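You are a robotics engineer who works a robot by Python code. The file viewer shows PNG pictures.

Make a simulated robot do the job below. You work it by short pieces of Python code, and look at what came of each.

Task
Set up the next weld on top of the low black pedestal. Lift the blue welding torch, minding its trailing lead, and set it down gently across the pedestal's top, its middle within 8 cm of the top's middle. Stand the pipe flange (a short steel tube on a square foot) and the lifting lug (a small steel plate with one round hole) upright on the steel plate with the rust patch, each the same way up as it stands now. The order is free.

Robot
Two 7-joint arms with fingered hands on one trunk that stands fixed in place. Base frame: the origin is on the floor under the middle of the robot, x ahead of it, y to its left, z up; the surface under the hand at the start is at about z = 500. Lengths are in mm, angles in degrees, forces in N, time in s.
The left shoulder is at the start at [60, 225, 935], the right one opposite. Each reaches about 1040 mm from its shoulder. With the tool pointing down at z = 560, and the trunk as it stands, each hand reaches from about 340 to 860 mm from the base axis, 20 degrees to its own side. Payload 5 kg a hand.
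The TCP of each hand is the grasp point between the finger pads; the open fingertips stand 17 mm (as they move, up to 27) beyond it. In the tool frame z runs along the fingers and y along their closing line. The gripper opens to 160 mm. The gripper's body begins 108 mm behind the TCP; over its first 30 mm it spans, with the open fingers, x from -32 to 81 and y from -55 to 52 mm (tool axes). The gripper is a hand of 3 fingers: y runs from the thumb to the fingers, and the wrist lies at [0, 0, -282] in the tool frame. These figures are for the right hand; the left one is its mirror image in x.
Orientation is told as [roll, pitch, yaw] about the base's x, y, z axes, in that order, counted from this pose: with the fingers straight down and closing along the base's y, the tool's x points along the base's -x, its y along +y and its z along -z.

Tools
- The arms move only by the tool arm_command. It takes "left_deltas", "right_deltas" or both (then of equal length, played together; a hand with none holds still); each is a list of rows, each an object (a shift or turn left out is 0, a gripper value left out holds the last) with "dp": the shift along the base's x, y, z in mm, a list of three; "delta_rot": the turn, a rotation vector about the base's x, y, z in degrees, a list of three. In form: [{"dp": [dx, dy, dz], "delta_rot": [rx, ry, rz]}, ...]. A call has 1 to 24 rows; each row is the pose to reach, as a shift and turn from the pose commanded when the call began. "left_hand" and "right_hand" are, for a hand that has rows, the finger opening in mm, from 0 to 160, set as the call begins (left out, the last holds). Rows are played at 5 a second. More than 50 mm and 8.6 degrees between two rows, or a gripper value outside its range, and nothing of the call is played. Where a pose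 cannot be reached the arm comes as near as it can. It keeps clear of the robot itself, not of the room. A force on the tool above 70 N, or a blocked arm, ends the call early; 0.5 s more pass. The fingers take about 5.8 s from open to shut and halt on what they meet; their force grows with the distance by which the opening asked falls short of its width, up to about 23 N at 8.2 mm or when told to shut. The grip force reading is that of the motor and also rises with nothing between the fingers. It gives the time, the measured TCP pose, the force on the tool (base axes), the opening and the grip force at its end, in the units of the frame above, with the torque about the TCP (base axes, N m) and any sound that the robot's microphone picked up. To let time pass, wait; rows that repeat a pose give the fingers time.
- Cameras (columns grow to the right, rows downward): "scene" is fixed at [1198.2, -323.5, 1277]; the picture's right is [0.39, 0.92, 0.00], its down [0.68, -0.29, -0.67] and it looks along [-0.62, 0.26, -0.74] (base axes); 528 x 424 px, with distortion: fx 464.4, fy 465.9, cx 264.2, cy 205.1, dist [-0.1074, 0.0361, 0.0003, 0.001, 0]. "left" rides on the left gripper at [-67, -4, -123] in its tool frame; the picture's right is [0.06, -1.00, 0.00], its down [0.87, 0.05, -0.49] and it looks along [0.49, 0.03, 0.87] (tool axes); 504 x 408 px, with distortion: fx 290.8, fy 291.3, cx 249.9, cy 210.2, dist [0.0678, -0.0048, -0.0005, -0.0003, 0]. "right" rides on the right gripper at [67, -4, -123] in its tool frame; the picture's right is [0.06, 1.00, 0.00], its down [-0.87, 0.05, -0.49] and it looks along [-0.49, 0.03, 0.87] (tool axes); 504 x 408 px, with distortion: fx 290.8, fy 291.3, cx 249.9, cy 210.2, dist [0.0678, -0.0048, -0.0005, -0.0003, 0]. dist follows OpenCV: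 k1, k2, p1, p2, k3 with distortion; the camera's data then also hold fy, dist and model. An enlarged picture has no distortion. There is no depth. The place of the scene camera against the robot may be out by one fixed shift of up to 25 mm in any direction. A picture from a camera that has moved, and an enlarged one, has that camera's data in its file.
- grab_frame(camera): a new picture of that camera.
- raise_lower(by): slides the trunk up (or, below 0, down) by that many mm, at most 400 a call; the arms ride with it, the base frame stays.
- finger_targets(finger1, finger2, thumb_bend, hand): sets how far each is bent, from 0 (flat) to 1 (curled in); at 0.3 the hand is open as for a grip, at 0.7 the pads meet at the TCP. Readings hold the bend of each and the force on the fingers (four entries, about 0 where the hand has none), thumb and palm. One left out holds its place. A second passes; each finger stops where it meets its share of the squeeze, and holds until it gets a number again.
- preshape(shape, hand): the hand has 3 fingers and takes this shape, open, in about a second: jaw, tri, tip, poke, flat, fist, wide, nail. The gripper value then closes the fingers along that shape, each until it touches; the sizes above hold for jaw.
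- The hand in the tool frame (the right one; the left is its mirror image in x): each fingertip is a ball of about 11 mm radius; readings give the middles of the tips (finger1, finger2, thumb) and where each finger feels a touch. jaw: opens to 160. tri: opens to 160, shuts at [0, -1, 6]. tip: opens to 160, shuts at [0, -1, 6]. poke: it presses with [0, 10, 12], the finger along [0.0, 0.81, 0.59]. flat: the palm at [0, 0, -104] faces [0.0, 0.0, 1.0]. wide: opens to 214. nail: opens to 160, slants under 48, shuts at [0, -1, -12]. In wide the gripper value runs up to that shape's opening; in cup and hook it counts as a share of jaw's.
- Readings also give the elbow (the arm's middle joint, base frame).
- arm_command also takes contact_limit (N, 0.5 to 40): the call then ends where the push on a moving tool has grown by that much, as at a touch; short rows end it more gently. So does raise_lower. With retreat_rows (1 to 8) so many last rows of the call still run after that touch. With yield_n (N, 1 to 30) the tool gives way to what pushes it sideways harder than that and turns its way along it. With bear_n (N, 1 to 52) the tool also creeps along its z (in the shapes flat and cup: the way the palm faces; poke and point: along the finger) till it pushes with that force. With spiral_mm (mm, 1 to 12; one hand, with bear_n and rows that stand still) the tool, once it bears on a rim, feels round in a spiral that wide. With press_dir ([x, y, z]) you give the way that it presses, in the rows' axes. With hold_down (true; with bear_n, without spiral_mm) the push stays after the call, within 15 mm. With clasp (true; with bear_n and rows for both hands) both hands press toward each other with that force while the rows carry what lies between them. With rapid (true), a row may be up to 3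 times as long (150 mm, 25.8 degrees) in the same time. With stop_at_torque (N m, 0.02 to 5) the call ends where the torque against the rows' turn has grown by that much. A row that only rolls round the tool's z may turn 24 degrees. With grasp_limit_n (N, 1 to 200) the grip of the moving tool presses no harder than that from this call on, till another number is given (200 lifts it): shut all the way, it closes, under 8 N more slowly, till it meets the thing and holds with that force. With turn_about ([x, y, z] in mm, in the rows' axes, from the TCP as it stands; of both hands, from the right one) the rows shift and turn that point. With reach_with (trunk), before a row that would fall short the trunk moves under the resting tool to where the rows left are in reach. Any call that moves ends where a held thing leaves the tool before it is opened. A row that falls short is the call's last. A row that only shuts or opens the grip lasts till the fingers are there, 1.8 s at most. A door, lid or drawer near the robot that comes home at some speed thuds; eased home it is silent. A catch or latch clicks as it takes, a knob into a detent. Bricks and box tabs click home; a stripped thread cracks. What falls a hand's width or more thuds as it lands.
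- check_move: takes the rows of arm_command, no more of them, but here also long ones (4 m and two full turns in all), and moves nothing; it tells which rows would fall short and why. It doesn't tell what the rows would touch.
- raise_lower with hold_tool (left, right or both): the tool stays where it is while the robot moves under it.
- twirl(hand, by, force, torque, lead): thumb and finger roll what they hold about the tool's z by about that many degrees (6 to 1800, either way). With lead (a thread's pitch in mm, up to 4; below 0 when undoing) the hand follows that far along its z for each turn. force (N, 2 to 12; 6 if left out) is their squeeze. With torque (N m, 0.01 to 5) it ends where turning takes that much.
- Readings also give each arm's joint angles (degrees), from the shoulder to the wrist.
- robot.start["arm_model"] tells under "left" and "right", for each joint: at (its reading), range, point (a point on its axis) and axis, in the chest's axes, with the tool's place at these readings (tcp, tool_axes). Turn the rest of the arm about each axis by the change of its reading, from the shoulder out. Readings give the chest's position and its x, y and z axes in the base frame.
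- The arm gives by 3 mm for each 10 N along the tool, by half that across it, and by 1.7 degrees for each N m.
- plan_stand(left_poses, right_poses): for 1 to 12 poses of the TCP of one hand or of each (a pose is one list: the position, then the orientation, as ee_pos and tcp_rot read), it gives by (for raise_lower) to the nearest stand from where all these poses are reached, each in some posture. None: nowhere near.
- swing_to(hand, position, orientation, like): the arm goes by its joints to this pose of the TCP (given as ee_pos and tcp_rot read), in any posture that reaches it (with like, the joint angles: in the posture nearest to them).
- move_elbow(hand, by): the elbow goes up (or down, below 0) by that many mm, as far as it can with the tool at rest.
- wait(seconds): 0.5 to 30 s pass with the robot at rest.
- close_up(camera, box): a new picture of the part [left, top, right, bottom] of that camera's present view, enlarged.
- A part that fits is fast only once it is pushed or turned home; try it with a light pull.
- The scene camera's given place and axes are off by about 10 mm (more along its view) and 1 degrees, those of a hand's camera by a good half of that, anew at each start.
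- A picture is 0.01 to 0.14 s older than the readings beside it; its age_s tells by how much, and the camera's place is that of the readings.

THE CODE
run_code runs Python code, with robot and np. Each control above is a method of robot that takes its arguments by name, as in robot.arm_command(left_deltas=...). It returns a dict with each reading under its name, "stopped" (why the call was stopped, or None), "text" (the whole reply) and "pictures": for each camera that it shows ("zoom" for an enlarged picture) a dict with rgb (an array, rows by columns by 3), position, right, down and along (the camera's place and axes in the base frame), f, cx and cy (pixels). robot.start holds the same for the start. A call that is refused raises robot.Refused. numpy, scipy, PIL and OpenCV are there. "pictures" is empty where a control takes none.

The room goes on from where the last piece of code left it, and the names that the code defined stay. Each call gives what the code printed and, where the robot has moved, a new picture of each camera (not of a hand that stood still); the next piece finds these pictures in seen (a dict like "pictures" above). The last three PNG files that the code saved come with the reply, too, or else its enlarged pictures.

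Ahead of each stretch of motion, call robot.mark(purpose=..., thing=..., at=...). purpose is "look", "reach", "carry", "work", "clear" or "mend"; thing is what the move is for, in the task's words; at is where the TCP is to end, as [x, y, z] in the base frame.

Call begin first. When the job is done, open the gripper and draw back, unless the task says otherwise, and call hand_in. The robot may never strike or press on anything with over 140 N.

Request:
begin()

```text
The code runs in /workdir/runs/start0.
time_s: 0.0
left_ee_pos: [702.7, 253.0, 830.8]
left_tcp_rot: [0.1, 0.1, 0.0]
left_contact_force: [-0.2, 0.0, -0.4]
left_wrist_torque: [0.01, 0.06, -0.01]
left_opening: 159.9
left_gripper_force: 0.1
left_shape: jaw
left_bend: [0.3, 0.3, 0.3]
left_finger forces: [0.1, 0.0, 0.0, 0.1, 0.0, 0.1]
left_fingertips: [[-15.0, 90.9, 4.9], [15.1, 90.2, 6.0], [0.0, -92.0, 5.3]]
left_joint angles: [-13.6, 43.6, -19.3, 69.1, -30.7, 81.5, 68.7]
left_elbow: [358.1, 261.3, 1205.1]
right_ee_pos: [687.4, -302.6, 784.6]
right_tcp_rot: [0.1, 0.0, 0.0]
right_contact_force: [-0.2, 0.1, 0.0]
right_wrist_torque: [0.01, 0.02, 0.0]
right_opening: 160.1
right_gripper_force: 0.0
right_shape: jaw
right_bend: [0.3, 0.3, 0.3]
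right_finger forces: [0.0, 0.1, 0.0, 0.0, 0.0, 0.0]
right_fingertips: [[14.5, 90.6, 6.8], [-15.2, 90.0, 7.5], [-0.2, -91.5, 4.5]]
right_joint angles: [-0.3, 41.4, -5.0, 75.4, -39.6, 74.6, -105.8]
right_elbow: [355.8, -320.8, 1190.4]
trunk travel left (down, up): [-323.0, 267.0]
chest position: [-0.0, -0.8, 933.9]
chest axes: [[1.0, 0.0, -0.0001], [0.0, 1.0, 0.0], [0.0001, 0.0, 1.0]]
at 0 s; pictures: scene, right, left
```

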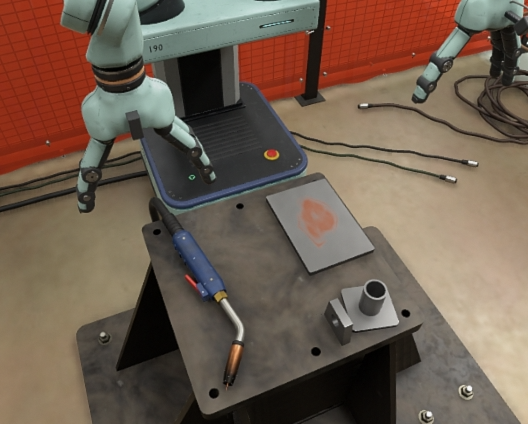

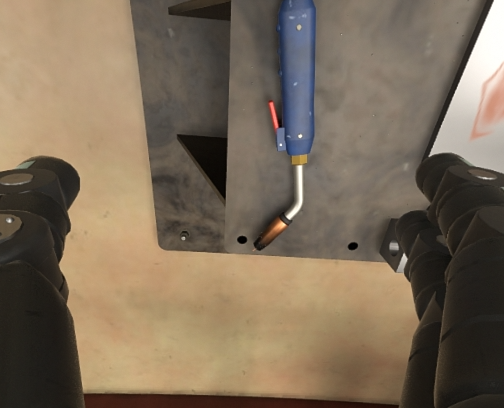

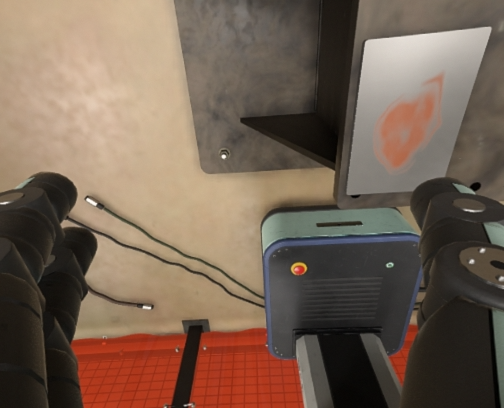

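```python
from PIL import Image
import cv2
print(robot.start.keys())
for k,p in robot.start['pictures'].items():
    print(k,{a:b for a,b in p.items() if a!='rgb'})
print(robot.start['arm_model'])
S=robot.start['pictures']
for k in S:
    Image.fromarray(S[k]['rgb']).resize((S[k]['rgb'].shape[1]*2,S[k]['rgb'].shape[0]*2),Image.LANCZOS).save(f'{k}0.png')
```

```text
dict_keys(['stopped', 'text', 'time_s', 'left_ee_pos', 'left_tcp_rot', 'left_contact_force', 'left_wrist_torque', 'left_opening', 'left_gripper_force', 'left_shape', 'left_bend', 'left_finger forces', 'left_fingertips', 'left_joint angles', 'left_elbow', 'right_ee_pos', 'right_tcp_rot', 'right_contact_force', 'right_wrist_torque', 'right_opening', 'right_gripper_force', 'right_shape', 'right_bend', 'right_finger forces', 'right_fingertips', 'right_joint angles', 'right_elbow', 'trunk travel left (down, up)', 'chest position', 'chest axes', 'pictures', 'arm_model'])
scene {'position': array([1198.2, -323.5, 1277. ]), 'right': array([0.3909, 0.9204, 0.    ]), 'down': array([ 0.6797, -0.2887, -0.6743]), 'along': array([-0.6207,  0.2636, -0.7384]), 'f': 464.4, 'cx': 264.2, 'cy': 205.1, 'fy': 465.9, 'dist': array([-0.1074,  0.0361,  0.0003,  0.001 ,  0.    ]), 'model': 'radial', 'age_s': 0.114}
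right {'position': array([ 621.2, -308.4,  907.7]), 'right': array([-6.170e-02,  9.981e-01,  1.000e-04]), 'down': array([0.8692, 0.0537, 0.4915]), 'along': array([ 0.4906,  0.0304, -0.8708]), 'f': 290.8, 'cx': 249.9, 'cy': 210.2, 'fy': 291.3, 'dist': array([ 0.0678, -0.0048, -0.0005, -0.0003,  0.    ]), 'model': 'radial', 'age_s': 0.114}
left {'position': array([768.3, 250. , 953.4]), 'right': array([-6.230e-02, -9.981e-01,  3.000e-04]), 'down': array([-0.869 ,  0.0544,  0.4919]), 'along': array([-0.491 ,  0.0304, -0.8706]), 'f': 290.8, 'cx': 249.9, 'cy': 210.2, 'fy': 291.3, 'dist': array([ 0.0678, -0.0048, -0.0005, -0.0003,  0.    ]), 'model': 'radial', 'age_s': 0.121}
{'left': {'at': [-13.59, 43.57, -19.33, 69.15, -30.69, 81.53, 68.69], 'range': [[-129.0, 129.0], [-84.0, 118.0], [-147.0, 147.0], [2.0, 147.0], [-164.0, 164.0], [-164.0, 164.0], [-172.0, 172.0]], 'point': [[59.9, 166.3, -160.3], [59.9, 224.8, 0.1], [140.6, 236.4, 88.8], [357.8, 260.7, 269.9], [477.3, 261.5, 265.1], [701.3, 253.6, 178.5], [701.3, 253.6, 108.5]], 'axis': [[-0.0001, 0.3429, 0.9394], [0.2351, 0.9131, -0.3333], [-0.6699, -0.0963, -0.7362], [-0.0113, 0.9928, -0.1195], [-0.9322, 0.0328, 0.3605], [-0.3148, 0.8067, 0.5002], [-0.0001, 0.0, 1.0]], 'slides': [False, False, False, False, False, False, False], 'tcp': [701.3, 253.6, -103.2], 'tool_axes': [[-1.0, -0.0001, -0.0001], [-0.0001, 1.0, 0.0], [0.0001, 0.0, -1.0]]}, 'right': {'at': [-0.32, 41.43, -5.02, 75.41, -39.62, 74.61, -105.78], 'range': [[-129.0, 129.0], [-84.0, 118.0], [-147.0, 147.0], [2.0, 147.0], [-164.0, 164.0], [-164.0, 164.0], [-172.0, 172.0]], 'point': [[59.9, -166.2, -160.3], [59.9, -224.8, 0.1], [139.6, -255.4, 85.1], [354.7, -320.9, 258.3], [472.9, -323.0, 240.5], [686.8, -304.0, 132.6], [686.8, -304.0, 62.6]], 'axis': [[0.0001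, 0.3429, -0.9394], [-0.0056, 0.9394, 0.3429], [0.6617, -0.2536, 0.7056], [0.06, 0.956, 0.2873], [0.89, 0.0791, -0.4491], [0.2356, 0.8332, -0.5002], [0.0001, -0.0001, -1.0]], 'slides': [False, False, False, False, False, False, False], 'tcp': [686.8, -304.0, -149.2], 'tool_axes': [[-1.0, 0.0001, -0.0001], [0.0001, 1.0, -0.0001], [0.0001, -0.0001, -1.0]]}}
at 0 s; pictures: scene0.png, right0.png, left0.png
```

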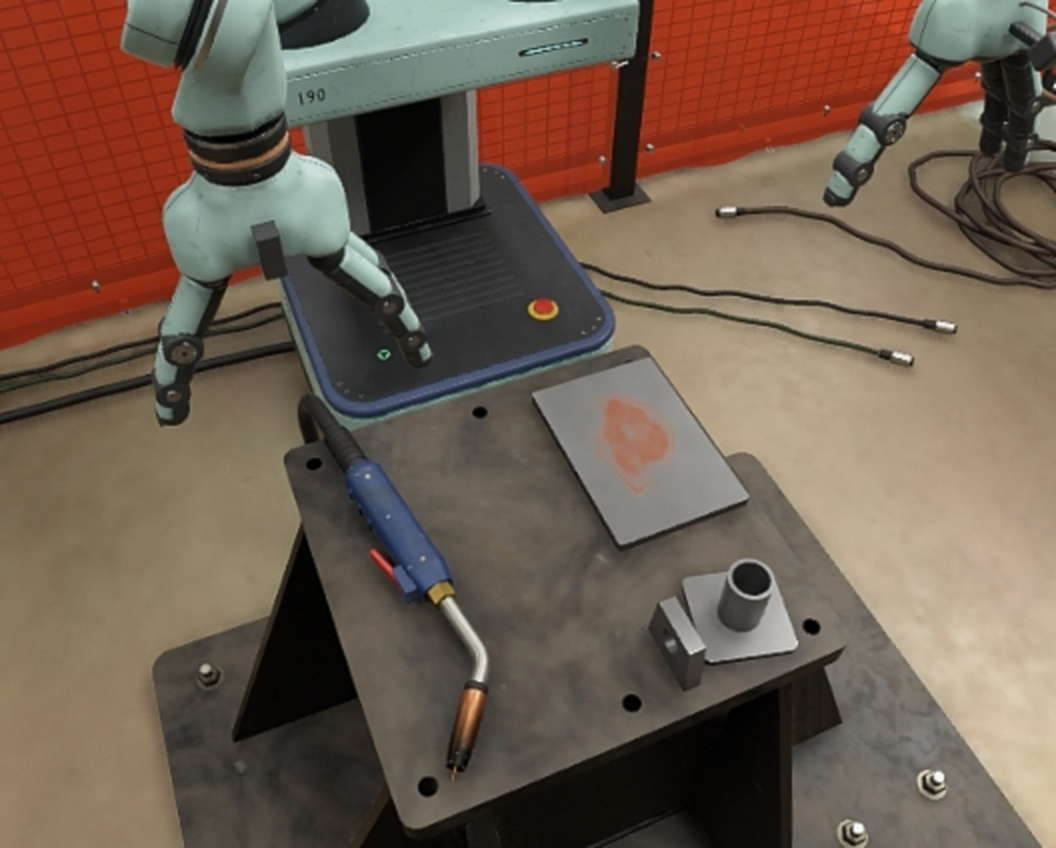

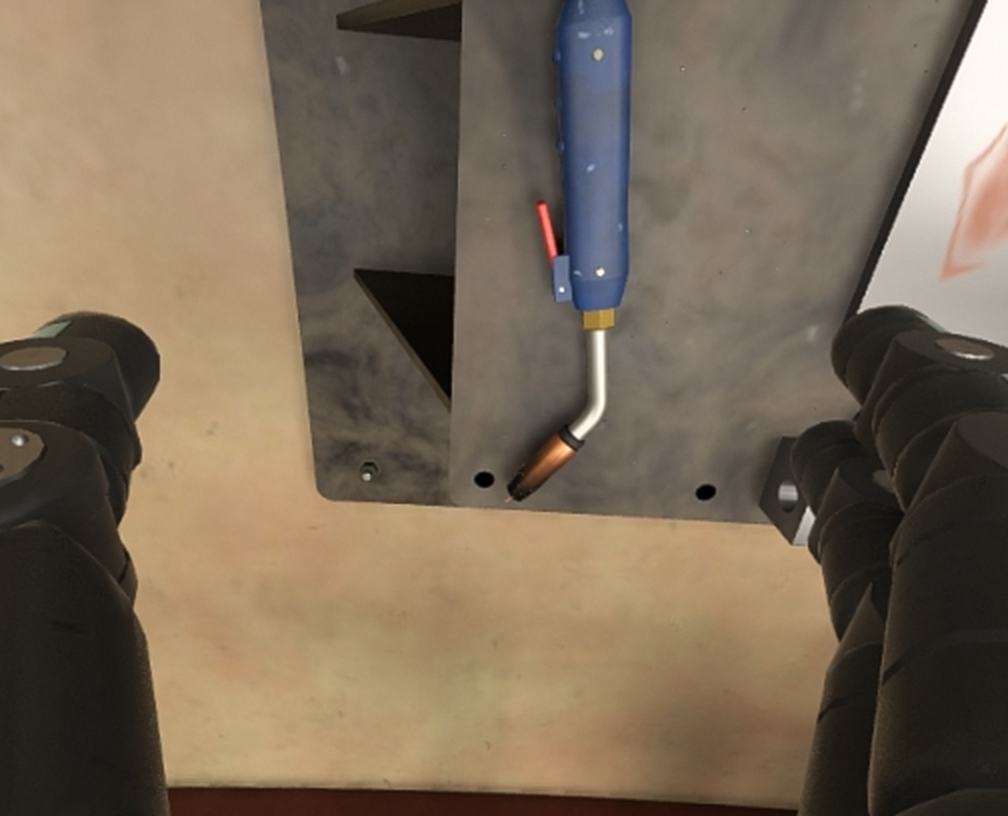

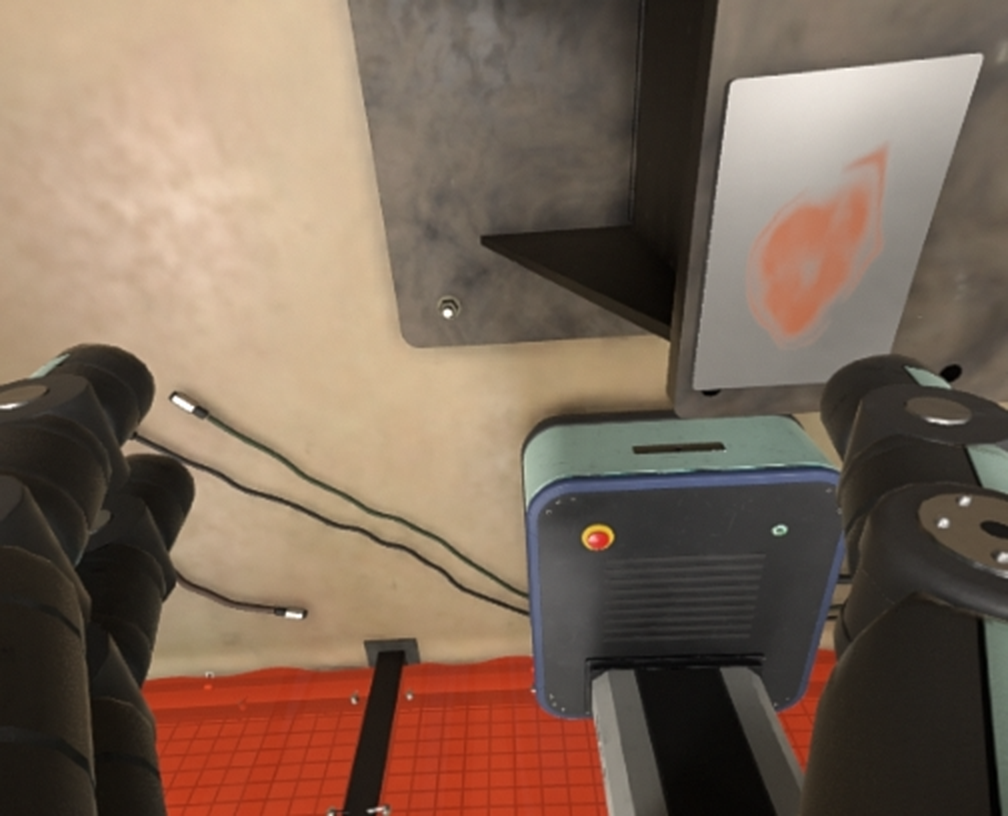

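```python
Z={}
def zoom(cam,box,name):
    r=robot.close_up(camera=cam,box=box)
    p=r['pictures']['zoom']; Z[name]=p
    Image.fromarray(p['rgb']).save(name+'.png')
    print(name,p['rgb'].shape,{a:b for a,b in p.items() if a!='rgb'})
    return p
zoom('scene',[310,260,430,360],'parts');
zoom('scene',[120,180,270,300],'torchA');
zoom('scene',[160,280,310,420],'torchB');
```

```text
parts (425, 528, 3) {'position': array([1198.2, -323.5, 1277. ]), 'right': array([0.3909, 0.9204, 0.    ]), 'down': array([ 0.6797, -0.2887, -0.6743]), 'along': array([-0.6207,  0.2636, -0.7384]), 'f': 1912.0, 'cx': -179.9, 'cy': -225.9, 'age_s': 0.114}
torchA (425, 528, 3) {'position': array([1198.2, -323.5, 1277. ]), 'right': array([0.3909, 0.9204, 0.    ]), 'down': array([ 0.6797, -0.2887, -0.6743]), 'along': array([-0.6207,  0.2636, -0.7384]), 'f': 1609.8, 'cx': 507.7, 'cy': 89.9, 'age_s': 0.114}
torchB (425, 528, 3) {'position': array([1198.2, -323.5, 1277. ]), 'right': array([0.3909, 0.9204, 0.    ]), 'down': array([ 0.6797, -0.2887, -0.6743]), 'along': array([-0.6207,  0.2636, -0.7384]), 'f': 1358.6, 'cx': 352.5, 'cy': -219.3, 'age_s': 0.114}
at 0 s; pictures: parts.png, torchA.png, torchB.png
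```

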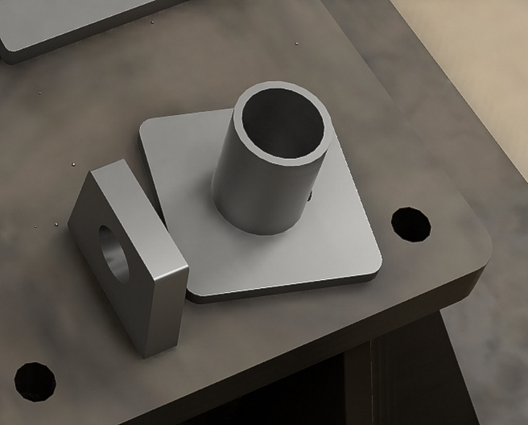

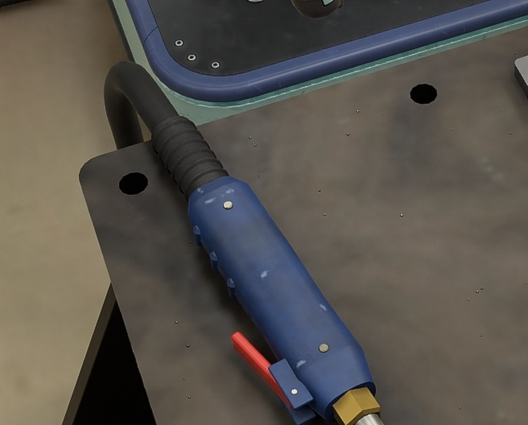

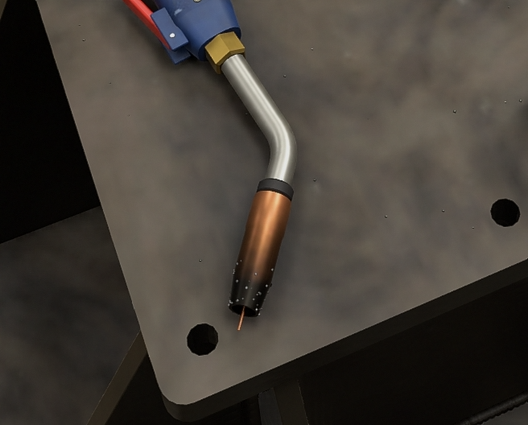

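```python
def ray(p,uv):
    f=p['f'];fy=p.get('fy',f)
    K=np.array([[f,0,p['cx']],[0,fy,p['cy']],[0,0,1.]])
    d=np.array(p.get('dist',np.zeros(5)),float)
    x,y=cv2.undistortPoints(np.array([[uv]],float),K,d)[0,0]
    v=x*np.array(p['right'])+y*np.array(p['down'])+np.array(p['along'])
    return np.array(p['position'],float),v/np.linalg.norm(v)
def onz(p,uv,z):
    o,v=ray(p,uv); return o+v*(z-o[2])/v[2]
def proj(p,X):
    X=np.atleast_2d(np.array(X,float))-np.array(p['position'])
    R=np.array([p['right'],p['down'],p['along']])
    f=p['f'];fy=p.get('fy',f)
    K=np.array([[f,0,p['cx']],[0,fy,p['cy']],[0,0,1.]])
    d=np.array(p.get('dist',np.zeros(5)),float)
    return cv2.projectPoints((X@R.T).reshape(-1,1,3),np.zeros(3),np.zeros(3),K,d)[0].reshape(-1,2)
def tri(*obs):
    A=np.zeros((3,3));b=np.zeros(3);rs=[]
    for p,uv in obs:
        o,v=ray(p,uv);M=np.eye(3)-np.outer(v,v);A+=M;b+=M@o;rs.append((o,M))
    X=np.linalg.solve(A,b)
    return X,[float(np.linalg.norm(M@(X-o))) for o,M in rs]
np.set_printoptions(precision=1,suppress=True)
zoom('right',[215,140,415,290],'r_a');
zoom('right',[215,0,415,170],'r_b');
zoom('left',[320,10,504,215],'l_a');
```

```text
r_a (408, 504, 3) {'position': array([ 621.2, -308.4,  907.7]), 'right': array([-0.1,  1. ,  0. ]), 'down': array([0.9, 0.1, 0.5]), 'along': array([ 0.5,  0. , -0.9]), 'f': 745.1, 'cx': 89.1, 'cy': 191.8, 'age_s': 0.114}
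r_b (408, 504, 3) {'position': array([ 621.2, -308.4,  907.7]), 'right': array([-0.1,  1. ,  0. ]), 'down': array([0.9, 0.1, 0.5]), 'along': array([ 0.5,  0. , -0.9]), 'f': 725.2, 'cx': 93.8, 'cy': 506.0, 'age_s': 0.114}
l_a (408, 504, 3) {'position': array([768.3, 250. , 953.4]), 'right': array([-0.1, -1. ,  0. ]), 'down': array([-0.9,  0.1,  0.5]), 'along': array([-0.5,  0. , -0.9]), 'f': 599.2, 'cx': -16.1, 'cy': 398.3, 'age_s': 0.121}
at 0 s; pictures: r_a.png, r_b.png, l_a.png
```

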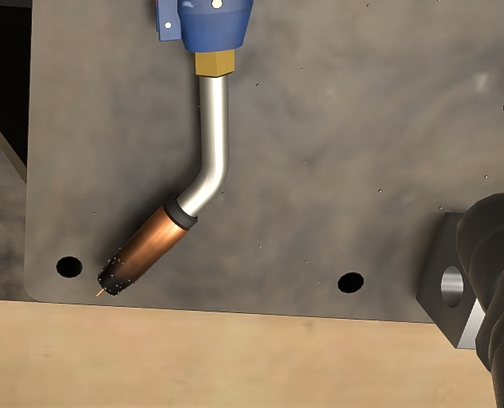

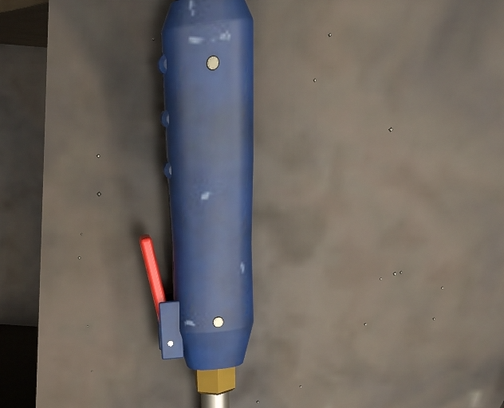

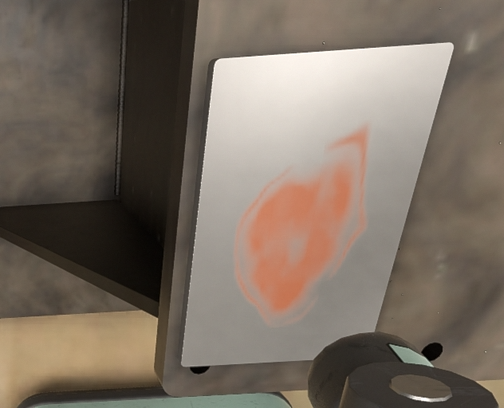

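```python
sc,rc,lc=S['scene'],S['right'],S['left']
print('hole FR',tri((Z['torchB'],(202.5,339)),(Z['r_a'],(69,266.5))))
print('hole FM',tri((Z['torchB'],(505,212.5)),(Z['r_a'],(351,282.5))))
print('hole NM',tri((Z['torchA'],(423.5,93.5)),(Z['l_a'],(432,350.5))))
print('screw rear',tri((Z['torchA'],(228,204.5)),(Z['r_b'],(212,62.5))))
print('screw front',tri((Z['torchA'],(323.5,348)),(Z['r_b'],(218,322))))
print('trig pin',tri((Z['torchA'],(294,391.5)),(Z['r_b'],(170,343))))
print('trig tip',tri((Z['torchA'],(236,336)),(Z['r_b'],(145,238))))
print('wire tip',tri((Z['torchB'],(238.5,329)),(Z['r_a'],(96,296))))
for n,a,b in [('plate FL',(747,497),(729,80)),('plate FR',(619,545),(983,54)),('plate NL',(651,358),(694,388))]:
    print(n,tri((sc,(a[0]/2-.25,a[1]/2-.25)),(lc,(b[0]/2-.25,b[1]/2-.25))))
print('estop',tri((sc,(543/2,306/2)),(lc,(598/2,540/2))))
for z in [500]:
    for n,p,uv in [('hFR',Z['torchB'],(202.5,339)),('hFM',Z['torchB'],(505,212.5)),('hFL',Z['parts'],(411,224)),('hNR',Z['torchA'],(133,183.5)),('hNM',Z['torchA'],(423.5,93.5)),('hFR r',Z['r_a'],(69,266.5)),('hFM r',Z['r_a'],(351,282.5)),('hNM l',Z['l_a'],(432,350.5)),('hNL l',Z['l_a'],(200,366))]:
        print(n,onz(p,uv,z))
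zoom('scene',[255,165,385,285],'plate');
zoom('scene',[60,100,230,230],'hand');
```

```text
hole FR (array([ 905.7, -297.3,  504.8]), [6.757119089789313, 6.757119089789477])
hole FM (array([ 907.6, -107.7,  504.3]), [7.178288197677912, 7.1782881976779365])
hole NM (array([ 538.9, -101.2,  511.6]), [1.8348212368770638, 1.8348212368770724])
screw rear (array([ 605.2, -252.7,  547.5]), [6.329120143994416, 6.329120143994404])
screw front (array([ 716.4, -232.9,  542.3]), [6.529492973255297, 6.529492973255401])
trig pin (array([ 730.9, -255.1,  534.9]), [6.479478011655911, 6.479478011655916])
trig tip (array([ 680.6, -272.9,  529.2]), [6.352817815641282, 6.352817815641261])
wire tip (array([ 915.2, -278.6,  522.6]), [7.19087485722526, 7.190874857225138])
plate FL (array([759.5, 105.8, 520. ]), [0.6998881001430672, 0.6998881001432014])
plate FR (array([759.4, -41.7, 520.3]), [0.21459482749372735, 0.21459482749390524])
plate NL (array([548. , 106.1, 527.2]), [0.5217652880321265, 0.5217652880321687])
estop (array([174.2, 139.3, 287.3]), [5.058364749049747, 5.058364749049665])
hFR [ 904.  -290.3  500. ]
hFM [903.9 -99.1 500. ]
hFL [903.7  92.4 500. ]
hNR [ 526.6 -290.9  500. ]
hNM [526.5 -97.9 500. ]
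hFR r [ 908.7 -304.   500. ]
hFM r [ 910.1 -113.4  500. ]
hNM l [ 534.9 -109.1  500. ]
hNL l [532.4  81.9 500. ]
plate (425, 528, 3) {'position': array([1198.2, -323.5, 1277. ]), 'right': array([0.4, 0.9, 0. ]), 'down': array([ 0.7, -0.3, -0.7]), 'along': array([-0.6,  0.3, -0.7]), 'f': 1635.4, 'cx': 65.5, 'cy': 141.8, 'age_s': 0.114}
hand (425, 528, 3) {'position': array([1198.2, -323.5, 1277. ]), 'right': array([0.4, 0.9, 0. ]), 'down': array([ 0.7, -0.3, -0.7]), 'along': array([-0.6,  0.3, -0.7]), 'f': 1396.5, 'cx': 630.8, 'cy': 336.2, 'age_s': 0.114}
at 0 s; pictures: plate.png, hand.png
```

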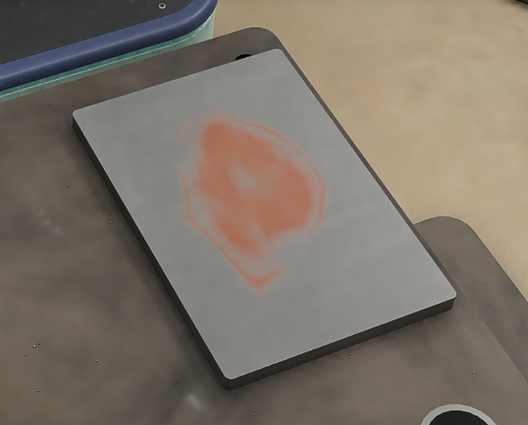

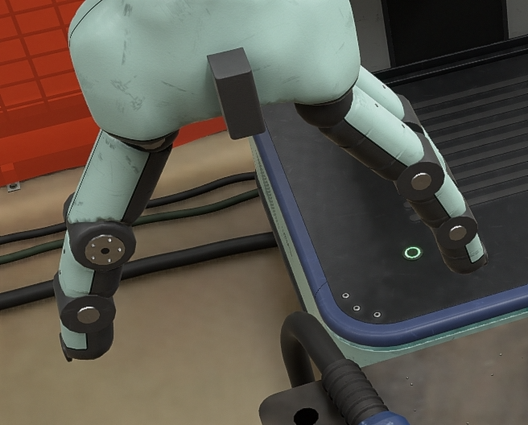

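```python
from scipy.spatial.transform import Rotation as Rot
R0=np.diag([-1.,1,-1])
def toolR(rpy): return Rot.from_euler('xyz',rpy,degrees=True).as_matrix()@R0
def big(p,name,pts=[],s=2,segs=[]):
    im=cv2.resize(p['rgb'],None,fx=s,fy=s,interpolation=cv2.INTER_CUBIC)
    for X in pts:
        u=(proj(p,X)[0]+.5)*s-.5
        cv2.circle(im,(int(round(u[0])),int(round(u[1]))),3,(0,255,0),1)
    for A,B in segs:
        u=(proj(p,[A,B])+.5)*s-.5
        cv2.line(im,tuple(np.round(u[0]).astype(int).tolist()),tuple(np.round(u[1]).astype(int).tolist()),(0,255,0),1)
    Image.fromarray(im).save(name+'.png')
p=zoom('scene',[312,288,378,352],'lug');big(p,'lug')
p=zoom('scene',[332,272,408,338],'fl');big(p,'fl')
st=robot.start
tips=[np.array(st['right_ee_pos'])+toolR(st['right_tcp_rot'])@np.array(t) for t in st['right_fingertips']]
big(Z['hand'],'hand',tips)
```

```text
lug (425, 528, 3) {'position': array([1198.2, -323.5, 1277. ]), 'right': array([0.4, 0.9, 0. ]), 'down': array([ 0.7, -0.3, -0.7]), 'along': array([-0.6,  0.3, -0.7]), 'f': 2997.3, 'cx': -263.8, 'cy': -535.4, 'age_s': 0.114}
fl (425, 528, 3) {'position': array([1198.2, -323.5, 1277. ]), 'right': array([0.4, 0.9, 0. ]), 'down': array([ 0.7, -0.3, -0.7]), 'along': array([-0.6,  0.3, -0.7]), 'f': 2907.7, 'cx': -407.2, 'cy': -419.0, 'age_s': 0.114}
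at 0 s; pictures: lug.png, fl.png, hand.png
```

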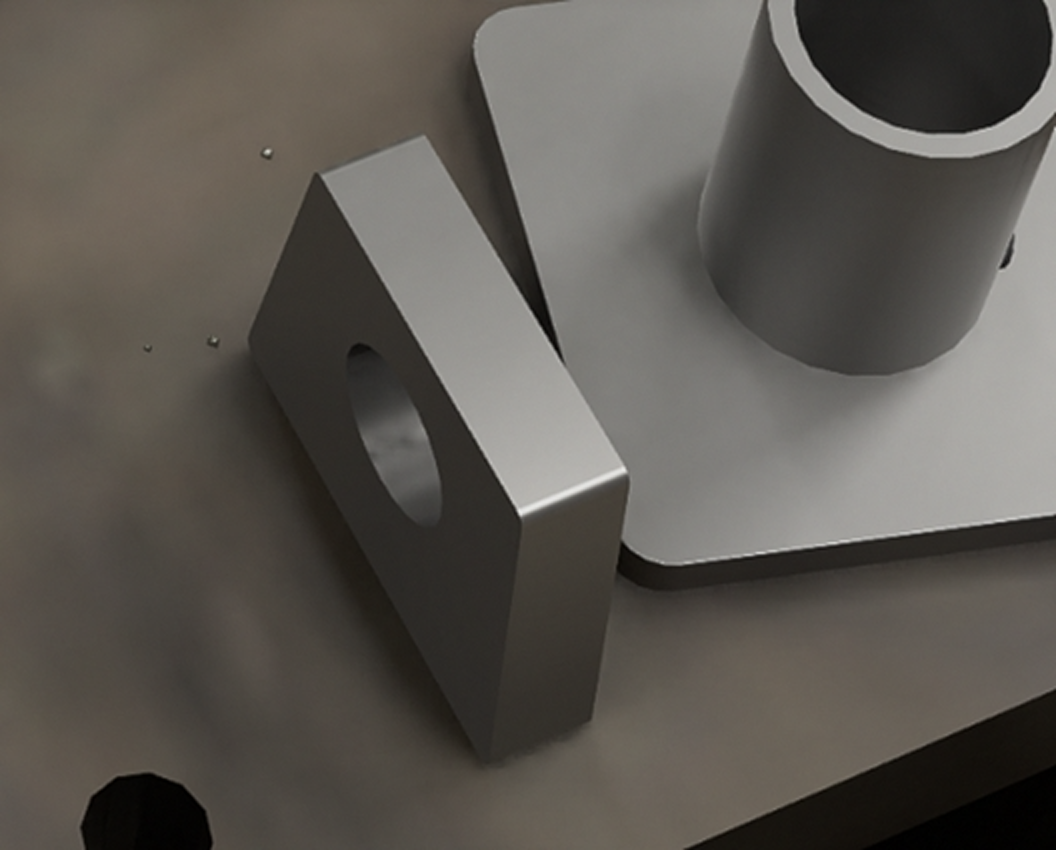

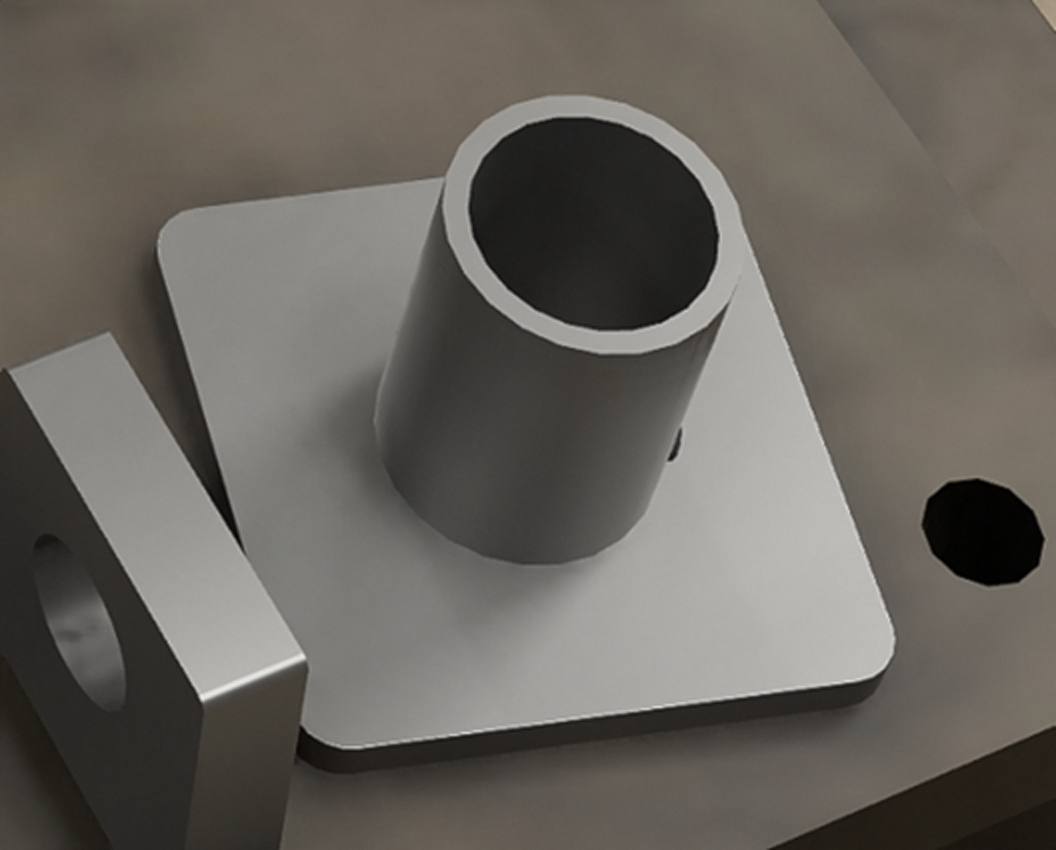

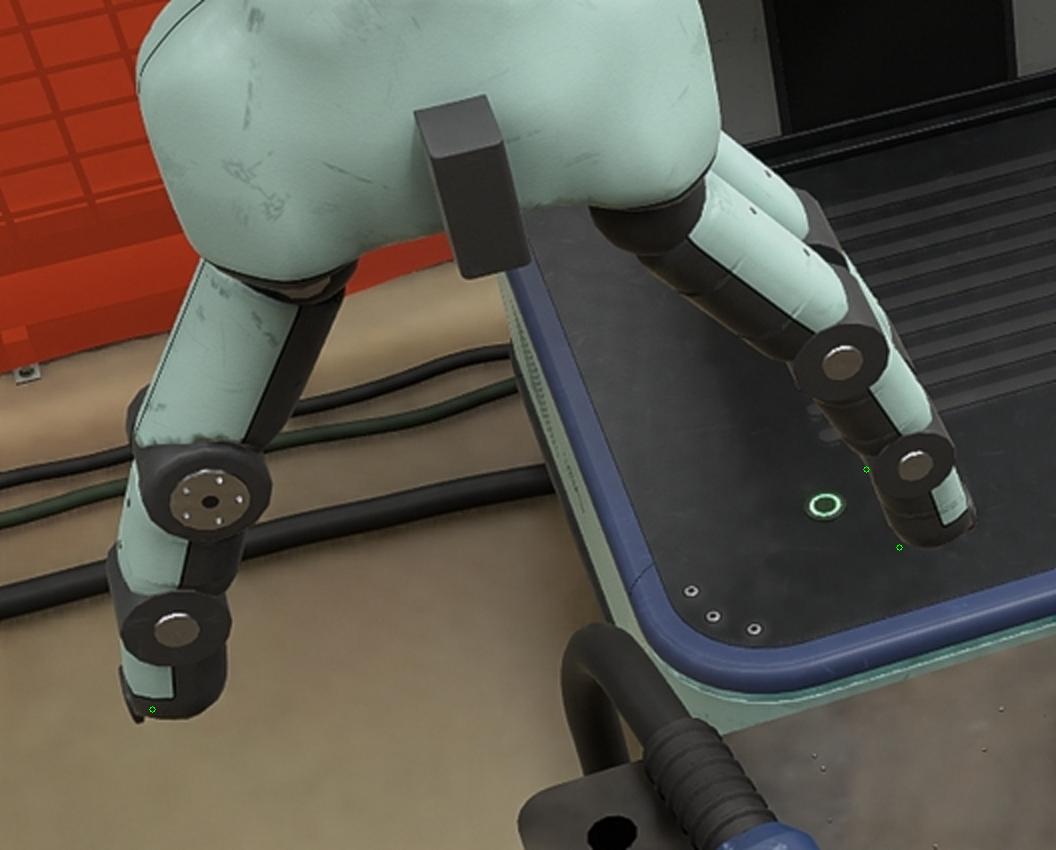

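```python
from scipy.optimize import least_squares
CAL={'scene':np.zeros(6),'right':np.zeros(6),'left':np.zeros(6)}
def fix(p,cam,c=None):
    c=CAL[cam] if c is None else c
    R=np.array([p['right'],p['down'],p['along']]).T
    q=dict(p); q['position']=np.array(p['position'])+R@c[:3]
    R2=R@Rot.from_rotvec(c[3:],degrees=True).as_matrix()
    q['right'],q['down'],q['along']=R2.T
    return q
h=lambda u,v:((u+.5)/2-.5,(v+.5)/2-.5)
OBS={ # name: (ontable, [(cam,pic,uv)])
'hFR':(1,[('scene',Z['torchB'],(202.5,339)),('right',Z['r_a'],(69,266.5))]),
'hFM':(1,[('scene',Z['torchB'],(505,212.5)),('right',Z['r_a'],(351,282.5))]),
'hNM':(1,[('scene',Z['torchA'],(423.5,93.5)),('left',Z['l_a'],(432,350.5))]),
'sR':(0,[('scene',Z['torchA'],(228,204.5)),('right',Z['r_b'],(212,62.5))]),
'sF':(0,[('scene',Z['torchA'],(323.5,348)),('right',Z['r_b'],(218,322))]),
'pin':(0,[('scene',Z['torchA'],(294,391.5)),('right',Z['r_b'],(170,343))]),
'wire':(0,[('scene',Z['torchB'],(238.5,329)),('right',Z['r_a'],(96,296))]),
'pFL':(0,[('scene',Z['plate'],(456,295)),('left',Z['l_a'],(216,59.5))]),
'pFR':(0,[('scene',Z['plate'],(228,379)),('left',Z['l_a'],(453,43))]),
'pNL':(0,[('scene',Z['plate'],(279,49)),('left',Z['l_a'],(182,365))]),
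'estop':(0,[('scene',sc,h(543,306)),('left',lc,h(598,540))]),
'sp1':(1,[('scene',Z['plate'],(349.5,354)),('left',Z['l_a'],(323.5,43.5))]),
'sp2':(1,[('scene',Z['torchA'],(402,215)),('right',Z['r_b'],(390.5,129.5))]),
}
KNOWN=[('scene',Z['hand'],h(178,682),tips[2]),('scene',Z['hand'],h(925,512),tips[1])]
ZT_PRIOR=[500,4]
def BA(verbose=True):
    names=list(OBS)
    X0=np.concatenate([tri(*[(p,uv) for c,p,uv in OBS[n][1]])[0] for n in names])
    def res(x):
        c={'scene':x[:6],'right':x[6:12],'left':x[12:18]};zt=x[18];P=x[19:].reshape(-1,3);r=[]
        for n,X in zip(names,P):
            for cam,p,uv in OBS[n][1]:
                r+=list((proj(fix(p,cam,c[cam]),X)[0]-uv)/max(1.0,p['f']/900))
            if OBS[n][0]: r.append((X[2]-zt)/.5)
        for cam,p,uv,X in KNOWN: r+=list((proj(fix(p,cam,c[cam]),X)[0]-uv)/(p['f']/250))
        r+=list(x[:3]/14)+list(x[3:6]/.7)+list(x[6:9]/3.5)+list(x[9:12]/.4)+list(x[12:15]/3.5)+list(x[15:18]/.4)+[(zt-ZT_PRIOR[0])/ZT_PRIOR[1]]
        return np.array(r)
    s=least_squares(res,np.concatenate([np.zeros(18),[500],X0]))
    x=s.x;CAL.update(scene=x[:6],right=x[6:12],left=x[12:18])
    P=dict(zip(names,x[19:].reshape(-1,3)))
    if verbose:
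        print('cost',s.cost,'zt',x[18]);print(CAL)
        for n in P: print(n,P[n],[np.round(proj(fix(p,cam),P[n])[0]-uv,1).tolist() for cam,p,uv in OBS[n][1]])
    return x[18],P
zt,P=BA()
def vert(p,uvb,uvt,zb):
    B=onz(p,uvb,zb)
    s=least_squares(lambda z:proj(p,[B[0],B[1],z[0]])[0]-uvt,[zb+50]);return B,s.x[0],s.fun
def meas():
    L=fix(Z['lug'],'scene');F=fix(Z['fl'],'scene');PL=fix(Z['plate'],'scene')
    print('lug',vert(L,h(487,765),h(521,516),zt),vert(L,h(591,720),h(628,469),zt),vert(L,h(248,343),h(318,174),zt),sep='\n')
    print('foot',vert(F,h(600,738),h(603,714),zt))
    print('plate',vert(PL,(340,349),(341,338),zt))
    return L,F,PL
L,F,PL=meas()
```

```text
cost 3.185779373003209 zt 499.0508662055243
{'scene': array([-9.9, -2. ,  3.1, -0.7,  0.2, -0.1]), 'right': array([ 2.2, -0.5,  0.1,  0. ,  0.2, -0.2]), 'left': array([-0. , -2.1, -1.1,  0.1,  0. , -0. ])}
hFR [ 908.2 -299.6  499. ] [[-0.2, -0.2], [0.0, 0.1]]
hFM [ 908.6 -109.   499.1] [[0.5, -0.4], [-0.3, -0.0]]
hNM [ 538.1 -109.6  499.1] [[-0.0, 0.7], [-0.1, 0.2]]
sR [ 603.9 -254.8  535. ] [[-0.1, 0.1], [0.0, 0.0]]
sF [ 717.3 -234.9  534.1] [[0.3, -0.2], [-0.1, -0.0]]
pin [ 732.2 -257.3  526.5] [[0.1, -0.0], [-0.0, -0.0]]
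wire [ 917.6 -280.8  517.2] [[-0.8, 0.3], [0.5, 0.0]]
pFL [762.3 100.3 509.7] [[0.7, 0.5], [0.2, 0.2]]
pFR [762.4 -48.3 510.9] [[-0.3, -0.2], [-0.1, -0.1]]
pNL [543.1 100.4 509.6] [[-0.4, -0.5], [-0.1, -0.2]]
estop [160.9 136.4 259.3] [[0.2, 0.4], [0.1, 0.4]]
sp1 [767.2  27.9 499. ] [[-0.2, -1.0], [0.0, -0.3]]
sp2 [ 624.6 -156.6  499.1] [[0.3, 0.7], [-0.0, -0.1]]
lug
(array([917.9, -61.9, 499.1]), np.float64(568.6837665141122), array([18.2,  5.4]))
(array([917.8, -45.6, 499.1]), np.float64(568.2400594615679), array([19.8,  6.4]))
(array([848.7, -62. , 499.1]), np.float64(548.3765956384667), array([-17.1,  -3.5]))
foot (array([914.9,  10.6, 499.1]), np.float64(505.68452601980295), array([2.7, 1.1]))
plate (array([762.7,  24.4, 499.1]), np.float64(509.5512083930994), array([1.3, 0.3]))
at 0 s; pictures: none, as the robot has not moved
```

```python
def ony(p,uv,y):
    o,v=ray(p,uv); return o+v*(y-o[1])/v[1]
for uv in [(521,516),(318,174),(394,434),(360,344),(428,526)]: print(ony(L,h(*uv),-62))
for uv in [(628,469),(424,135)]: print(ony(L,h(*uv),-45.6))
zf=zt+6.5
print('foot edges')
for uv in [(160,262),(240,545),(360,747),(860,680),(893,630),(748,235),(195,210),(440,178)]: print(onz(F,h(*uv),zf))
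pts=np.array([onz(F,h(*uv),zf)[:2] for uv in [(375,425),(382,472),(420,524),(485,558),(540,565),(597,553),(640,517)]])
def circ(pts):
    s=least_squares(lambda c:np.linalg.norm(pts-c[:2],axis=1)-c[2],[*pts.mean(0),20]);return s.x,s.fun
print(circ(pts))
for z in [560,565,570,575]:
    pts=np.array([onz(F,h(*uv),z)[:2] for uv in [(443,200),(470,130),(570,95),(680,132),(741,220),(725,308),(620,354),(500,305)]])
    print(z,circ(pts))
scf=fix(sc,'scene')
for uv in [(283,452),(410,838),(846,645),(642,342)]: print('corner',onz(scf,h(*uv),zt))
TA=fix(Z['torchA'],'scene');TB=fix(Z['torchB'],'scene');RB=fix(Z['r_b'],'right');RA=fix(Z['r_a'],'right')
for n,p,uv in [('relief end',TA,(170,127)),('handle rear',TA,(212,190)),('lead',TA,(127,78)),('nut',RB,(216,380)),('bend',RA,(212,180)),('noz',RA,(180,213)),('nozend',RA,(108,286)),('L1',RB,(164,90)),('R1',RB,(253,90)),('L2',RB,(172,200)),('R2',RB,(253,200)),('L3',RB,(177,290)),('R3',RB,(254,290)),('trig',RB,(145,238)),('b1',RB,(160,63)),('b2',RB,(162,118)),('b3',RB,(165,170))]:
    print(n,onz(p,uv,517))
```

```text
[911.2 -62.  559.5]
[856.3 -62.  558.7]
[883.6 -62.  533.3]
[872.6 -62.  539.5]
[894.7 -62.  526.7]
[910.6 -45.6 558.9]
[856.3 -45.6 558.1]
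foot edges
[824.3 -11.7 505.6]
[870.5 -24.3 505.6]
[905.  -24.6 505.6]
[924.1  47.2 505.6]
[919.3  56.1 505.6]
[855.1  73.3 505.6]
[818.4  -2.2 505.6]
[828.1  35.3 505.6]
(array([871.3,  21.8,  20.7]), array([-0.3,  0.2,  0.3, -0.1, -0.3, -0. ,  0.2]))
560 (array([868.4,  25.8,  21.1]), array([ 0.1,  0.4, -0.1, -0.2, -0.1,  0.3,  0.2, -0.6]))
565 (array([870.6,  23.3,  21. ]), array([ 0.1,  0.4, -0.1, -0.2, -0.1,  0.3,  0.2, -0.6]))
570 (array([872.9,  20.8,  20.8]), array([ 0.1,  0.4, -0.1, -0.2, -0.1,  0.3,  0.2, -0.6]))
575 (array([875.1,  18.3,  20.7]), array([ 0.1,  0.4, -0.1, -0.2, -0.1,  0.3,  0.2, -0.6]))
corner [ 506.8 -327.3  499.1]
corner [ 942.3 -327.3  499.1]
corner [937.7  99.6 499.1]
corner [507.1 110.3 499.1]
relief end [ 517.4 -268.7  517. ]
handle rear [ 575.3 -258.6  517. ]
lead [ 467.  -283.1  517. ]
nut [ 754.3 -227.7  517. ]
bend [ 827.2 -218.3  517. ]
noz [ 851.3 -234.4  517. ]
nozend [ 909.2 -273.9  517. ]
L1 [ 615.4 -273.1  517. ]
R1 [ 612.7 -231.7  517. ]
L2 [ 662.6 -263.7  517. ]
R2 [ 659.8 -223.3  517. ]
L3 [ 706.3 -255.7  517. ]
R3 [ 703.6 -215.1  517. ]
trig [ 681.4 -275.3  517. ]
b1 [ 604.9 -276.2  517. ]
b2 [ 627.  -272.8  517. ]
b3 [ 649.2 -268.8  517. ]
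at 0 s; pictures: none, as the robot has not moved
```

```python
from scipy.interpolate import CubicSpline, PchipInterpolator
from scipy.spatial.transform import Slerp
def ori(tilt,yaw): return Rot.from_euler('xyz',[0,-tilt,yaw],degrees=True)
CMD={s:[np.array(st[s+'_ee_pos'],float),Rot.from_euler('xyz',st[s+'_tcp_rot'],degrees=True)] for s in ['left','right']}
def zt_(R): return R.apply([0,0,-1.])
def bez(P,t):
    P=[np.array(p,float) for p in P]
    while len(P)>1: P=[(1-t)*a+t*b for a,b in zip(P[:-1],P[1:])]
    return P[0]
def rows(side,ctrl,R1=None,n=12,rs=(0,1)):
    """Bezier from the commanded pose via control points, eased in and out by arc length"""
    p0,Ra=CMD[side];R1=Ra if R1 is None else R1
    T=np.linspace(0,1,300);C=np.array([bez([p0]+list(ctrl),t) for t in T])
    s=np.r_[0,np.cumsum(np.linalg.norm(np.diff(C,axis=0),axis=1))];s=s/max(s[-1],1e-9)
    rv=(R1*Ra.inv()).as_rotvec(degrees=True);out=[]
    for i in range(1,n+1):
        u=.5-.5*np.cos(np.pi*i/n)
        p=np.array([np.interp(u,s,C[:,k]) for k in range(3)]) if i<n else C[-1]
        w=np.clip((u-rs[0])/(rs[1]-rs[0]),0,1)
        out.append({'dp':(p-p0).tolist(),'delta_rot':(rv*w).tolist()})
    return out
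def show(r,side):
    print('stopped:',r['stopped'],'t',r['time_s'])
    for k in ['ee_pos','tcp_rot','contact_force','wrist_torque','opening','gripper_force','bend','finger forces','fingertips','joint angles','elbow']:
        print(' ',k,r.get(side+'_'+k))
    for l in r['text'].splitlines():
        if not l.startswith(('left_','right_','time_s','chest axes')) or 'touch' in l: print('  |',l)
def go(side,rw,hand=None,**kw):
    a={side+'_deltas':rw}
    if hand is not None:a[side+'_hand']=hand
    r=robot.arm_command(**a,**kw)
    if r['stopped']: CMD[side]=[np.array(r[side+'_ee_pos'],float),Rot.from_euler('xyz',r[side+'_tcp_rot'],degrees=True)]
    else: CMD[side]=[CMD[side][0]+rw[-1]['dp'],Rot.from_rotvec(rw[-1]['delta_rot'],degrees=True)*CMD[side][1]]
    show(r,side);return r
for tilt in [20,25,30]:
    R=ori(tilt,-15);G=np.array([871.3,22,548]);pre=G-80*zt_(R)
    rw=rows('left',[[780,60,790],pre],R,18)
    rw.append({'dp':(G-CMD['left'][0]).tolist(),'delta_rot':rw[-1]['delta_rot']})
    rw.append({'dp':(G+[0,0,50]-CMD['left'][0]).tolist(),'delta_rot':rw[-1]['delta_rot']})
    rw.append({'dp':(np.array([700,30,560])-CMD['left'][0]).tolist(),'delta_rot':[0,-tilt,0]})
    print(tilt,pre,robot.check_move(left_deltas=rw)['text'])
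    R=ori(tilt,0);G=np.array([880,-54,553]);pre=G-80*zt_(R)
    rw=rows('right',[[780,-100,760],pre],R,18)
    for q in [G,G+[0,0,50],np.array([600,15,564])]:
        rw.append({'dp':(q-CMD['right'][0]).tolist(),'delta_rot':rw[-1]['delta_rot']})
    print(tilt,pre,robot.check_move(right_deltas=rw)['text'])
```

```text
20 [844.9  29.1 623.2] every row is in reach
left fingertips at the last pose, as now bent (base frame): [[715.0, 122.0, 560.0], [687.0, 122.0, 550.0], [700.0, -61.0, 556.0]]
20 [852.6 -54.  628.2] every row is in reach
right fingertips at the last pose, as now bent (base frame): [[588.0, 104.0, 553.0], [616.0, 104.0, 563.0], [601.0, -78.0, 560.0]]
25 [838.6  30.8 620.5] every row is in reach
left fingertips at the last pose, as now bent (base frame): [[715.0, 122.0, 561.0], [688.0, 122.0, 549.0], [701.0, -61.0, 556.0]]
25 [846.2 -54.  625.5] every row is in reach
right fingertips at the last pose, as now bent (base frame): [[589.0, 104.0, 552.0], [616.0, 104.0, 564.0], [602.0, -78.0, 560.0]]
30 [832.7  32.4 617.3] every row is in reach
left fingertips at the last pose, as now bent (base frame): [[715.0, 122.0, 563.0], [689.0, 122.0, 548.0], [701.0, -61.0, 556.0]]
30 [840.  -54.  622.3] every row is in reach
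right fingertips at the last pose, as now bent (base frame): [[590.0, 104.0, 551.0], [616.0, 104.0, 566.0], [602.0, -78.0, 560.0]]
at 0 s; pictures: scene
```

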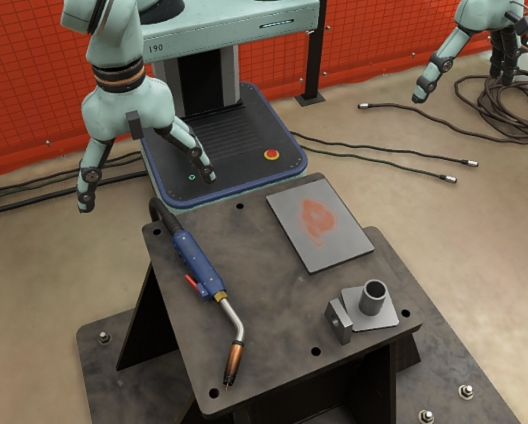

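```python
RF=ori(25,-15);GF=np.array([871.3,22,548]);pre=GF-80*zt_(RF)
robot.mark(purpose='reach',thing='pipe flange',at=GF.tolist())
r=go('left',rows('left',[pre-110*zt_(RF),pre],RF,18),hand=64)
```

```text
stopped: None t 4.1
  ee_pos [838.2, 32.3, 621.9]
  tcp_rot [0.1, -25.1, -15.0]
  contact_force [1.1, 0.7, 0.6]
  wrist_torque [0.0, 0.0, 0.01]
  opening 64.0
  gripper_force 0.1
  bend [0.54, 0.54, 0.54]
  finger forces [0.0, 0.0, 0.1, 0.1, 0.0, 0.0]
  fingertips [[-15.1, 41.4, 5.6], [15.9, 41.7, 6.0], [0.6, -43.2, 4.5]]
  joint angles [-18.1, 70.5, -13.6, 63.3, -20.0, 30.9, 88.5]
  elbow [436.0, 152.0, 1065.1]
  | left joints allow a turn about the tool's z of: [280.0, -140.0]
  | trunk travel left (down, up): [-323.0, 267.0]
  | chest position: [-0.0, -0.8, 933.9]
at 4 s; pictures: scene, left
```

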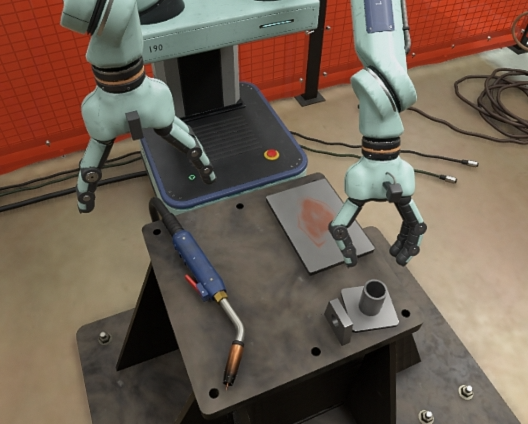

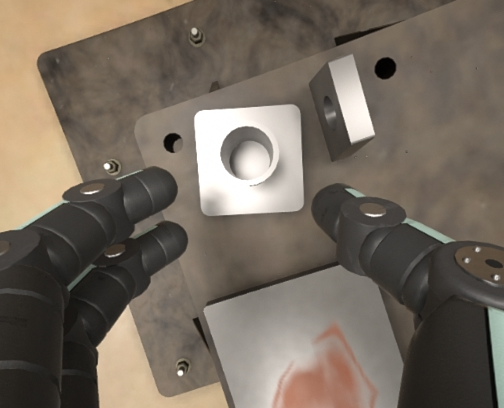

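```python
p=zoom('left',[155,40,405,240],'l_b');q=fix(p,'left')
def ring(c,r,z,n=16): return [[c[0]+r*np.cos(a),c[1]+r*np.sin(a),z] for a in np.linspace(0,2*np.pi,n,endpoint=False)]
lugpts=[[911,-62,559],[856.3,-62,559],[911,-45.6,559],[856.3,-45.6,559],[848.7,-45.6,zt],[917.9,-45.6,zt]]
big(q,'l_b',ring([871.3,22],21,567)+lugpts+[P['hFM'],P['pFL'],onz(F,h(983,532),zt)])
```

```text
l_b (408, 504, 3) {'position': array([845.8,  24.2, 760. ]), 'right': array([-0.3, -0.9, -0. ]), 'down': array([-0.9,  0.3,  0.1]), 'along': array([-0.1,  0.1, -1. ]), 'f': 594.7, 'cx': 192.5, 'cy': 343.4, 'age_s': 0.109}
at 4 s; pictures: l_b.png
```

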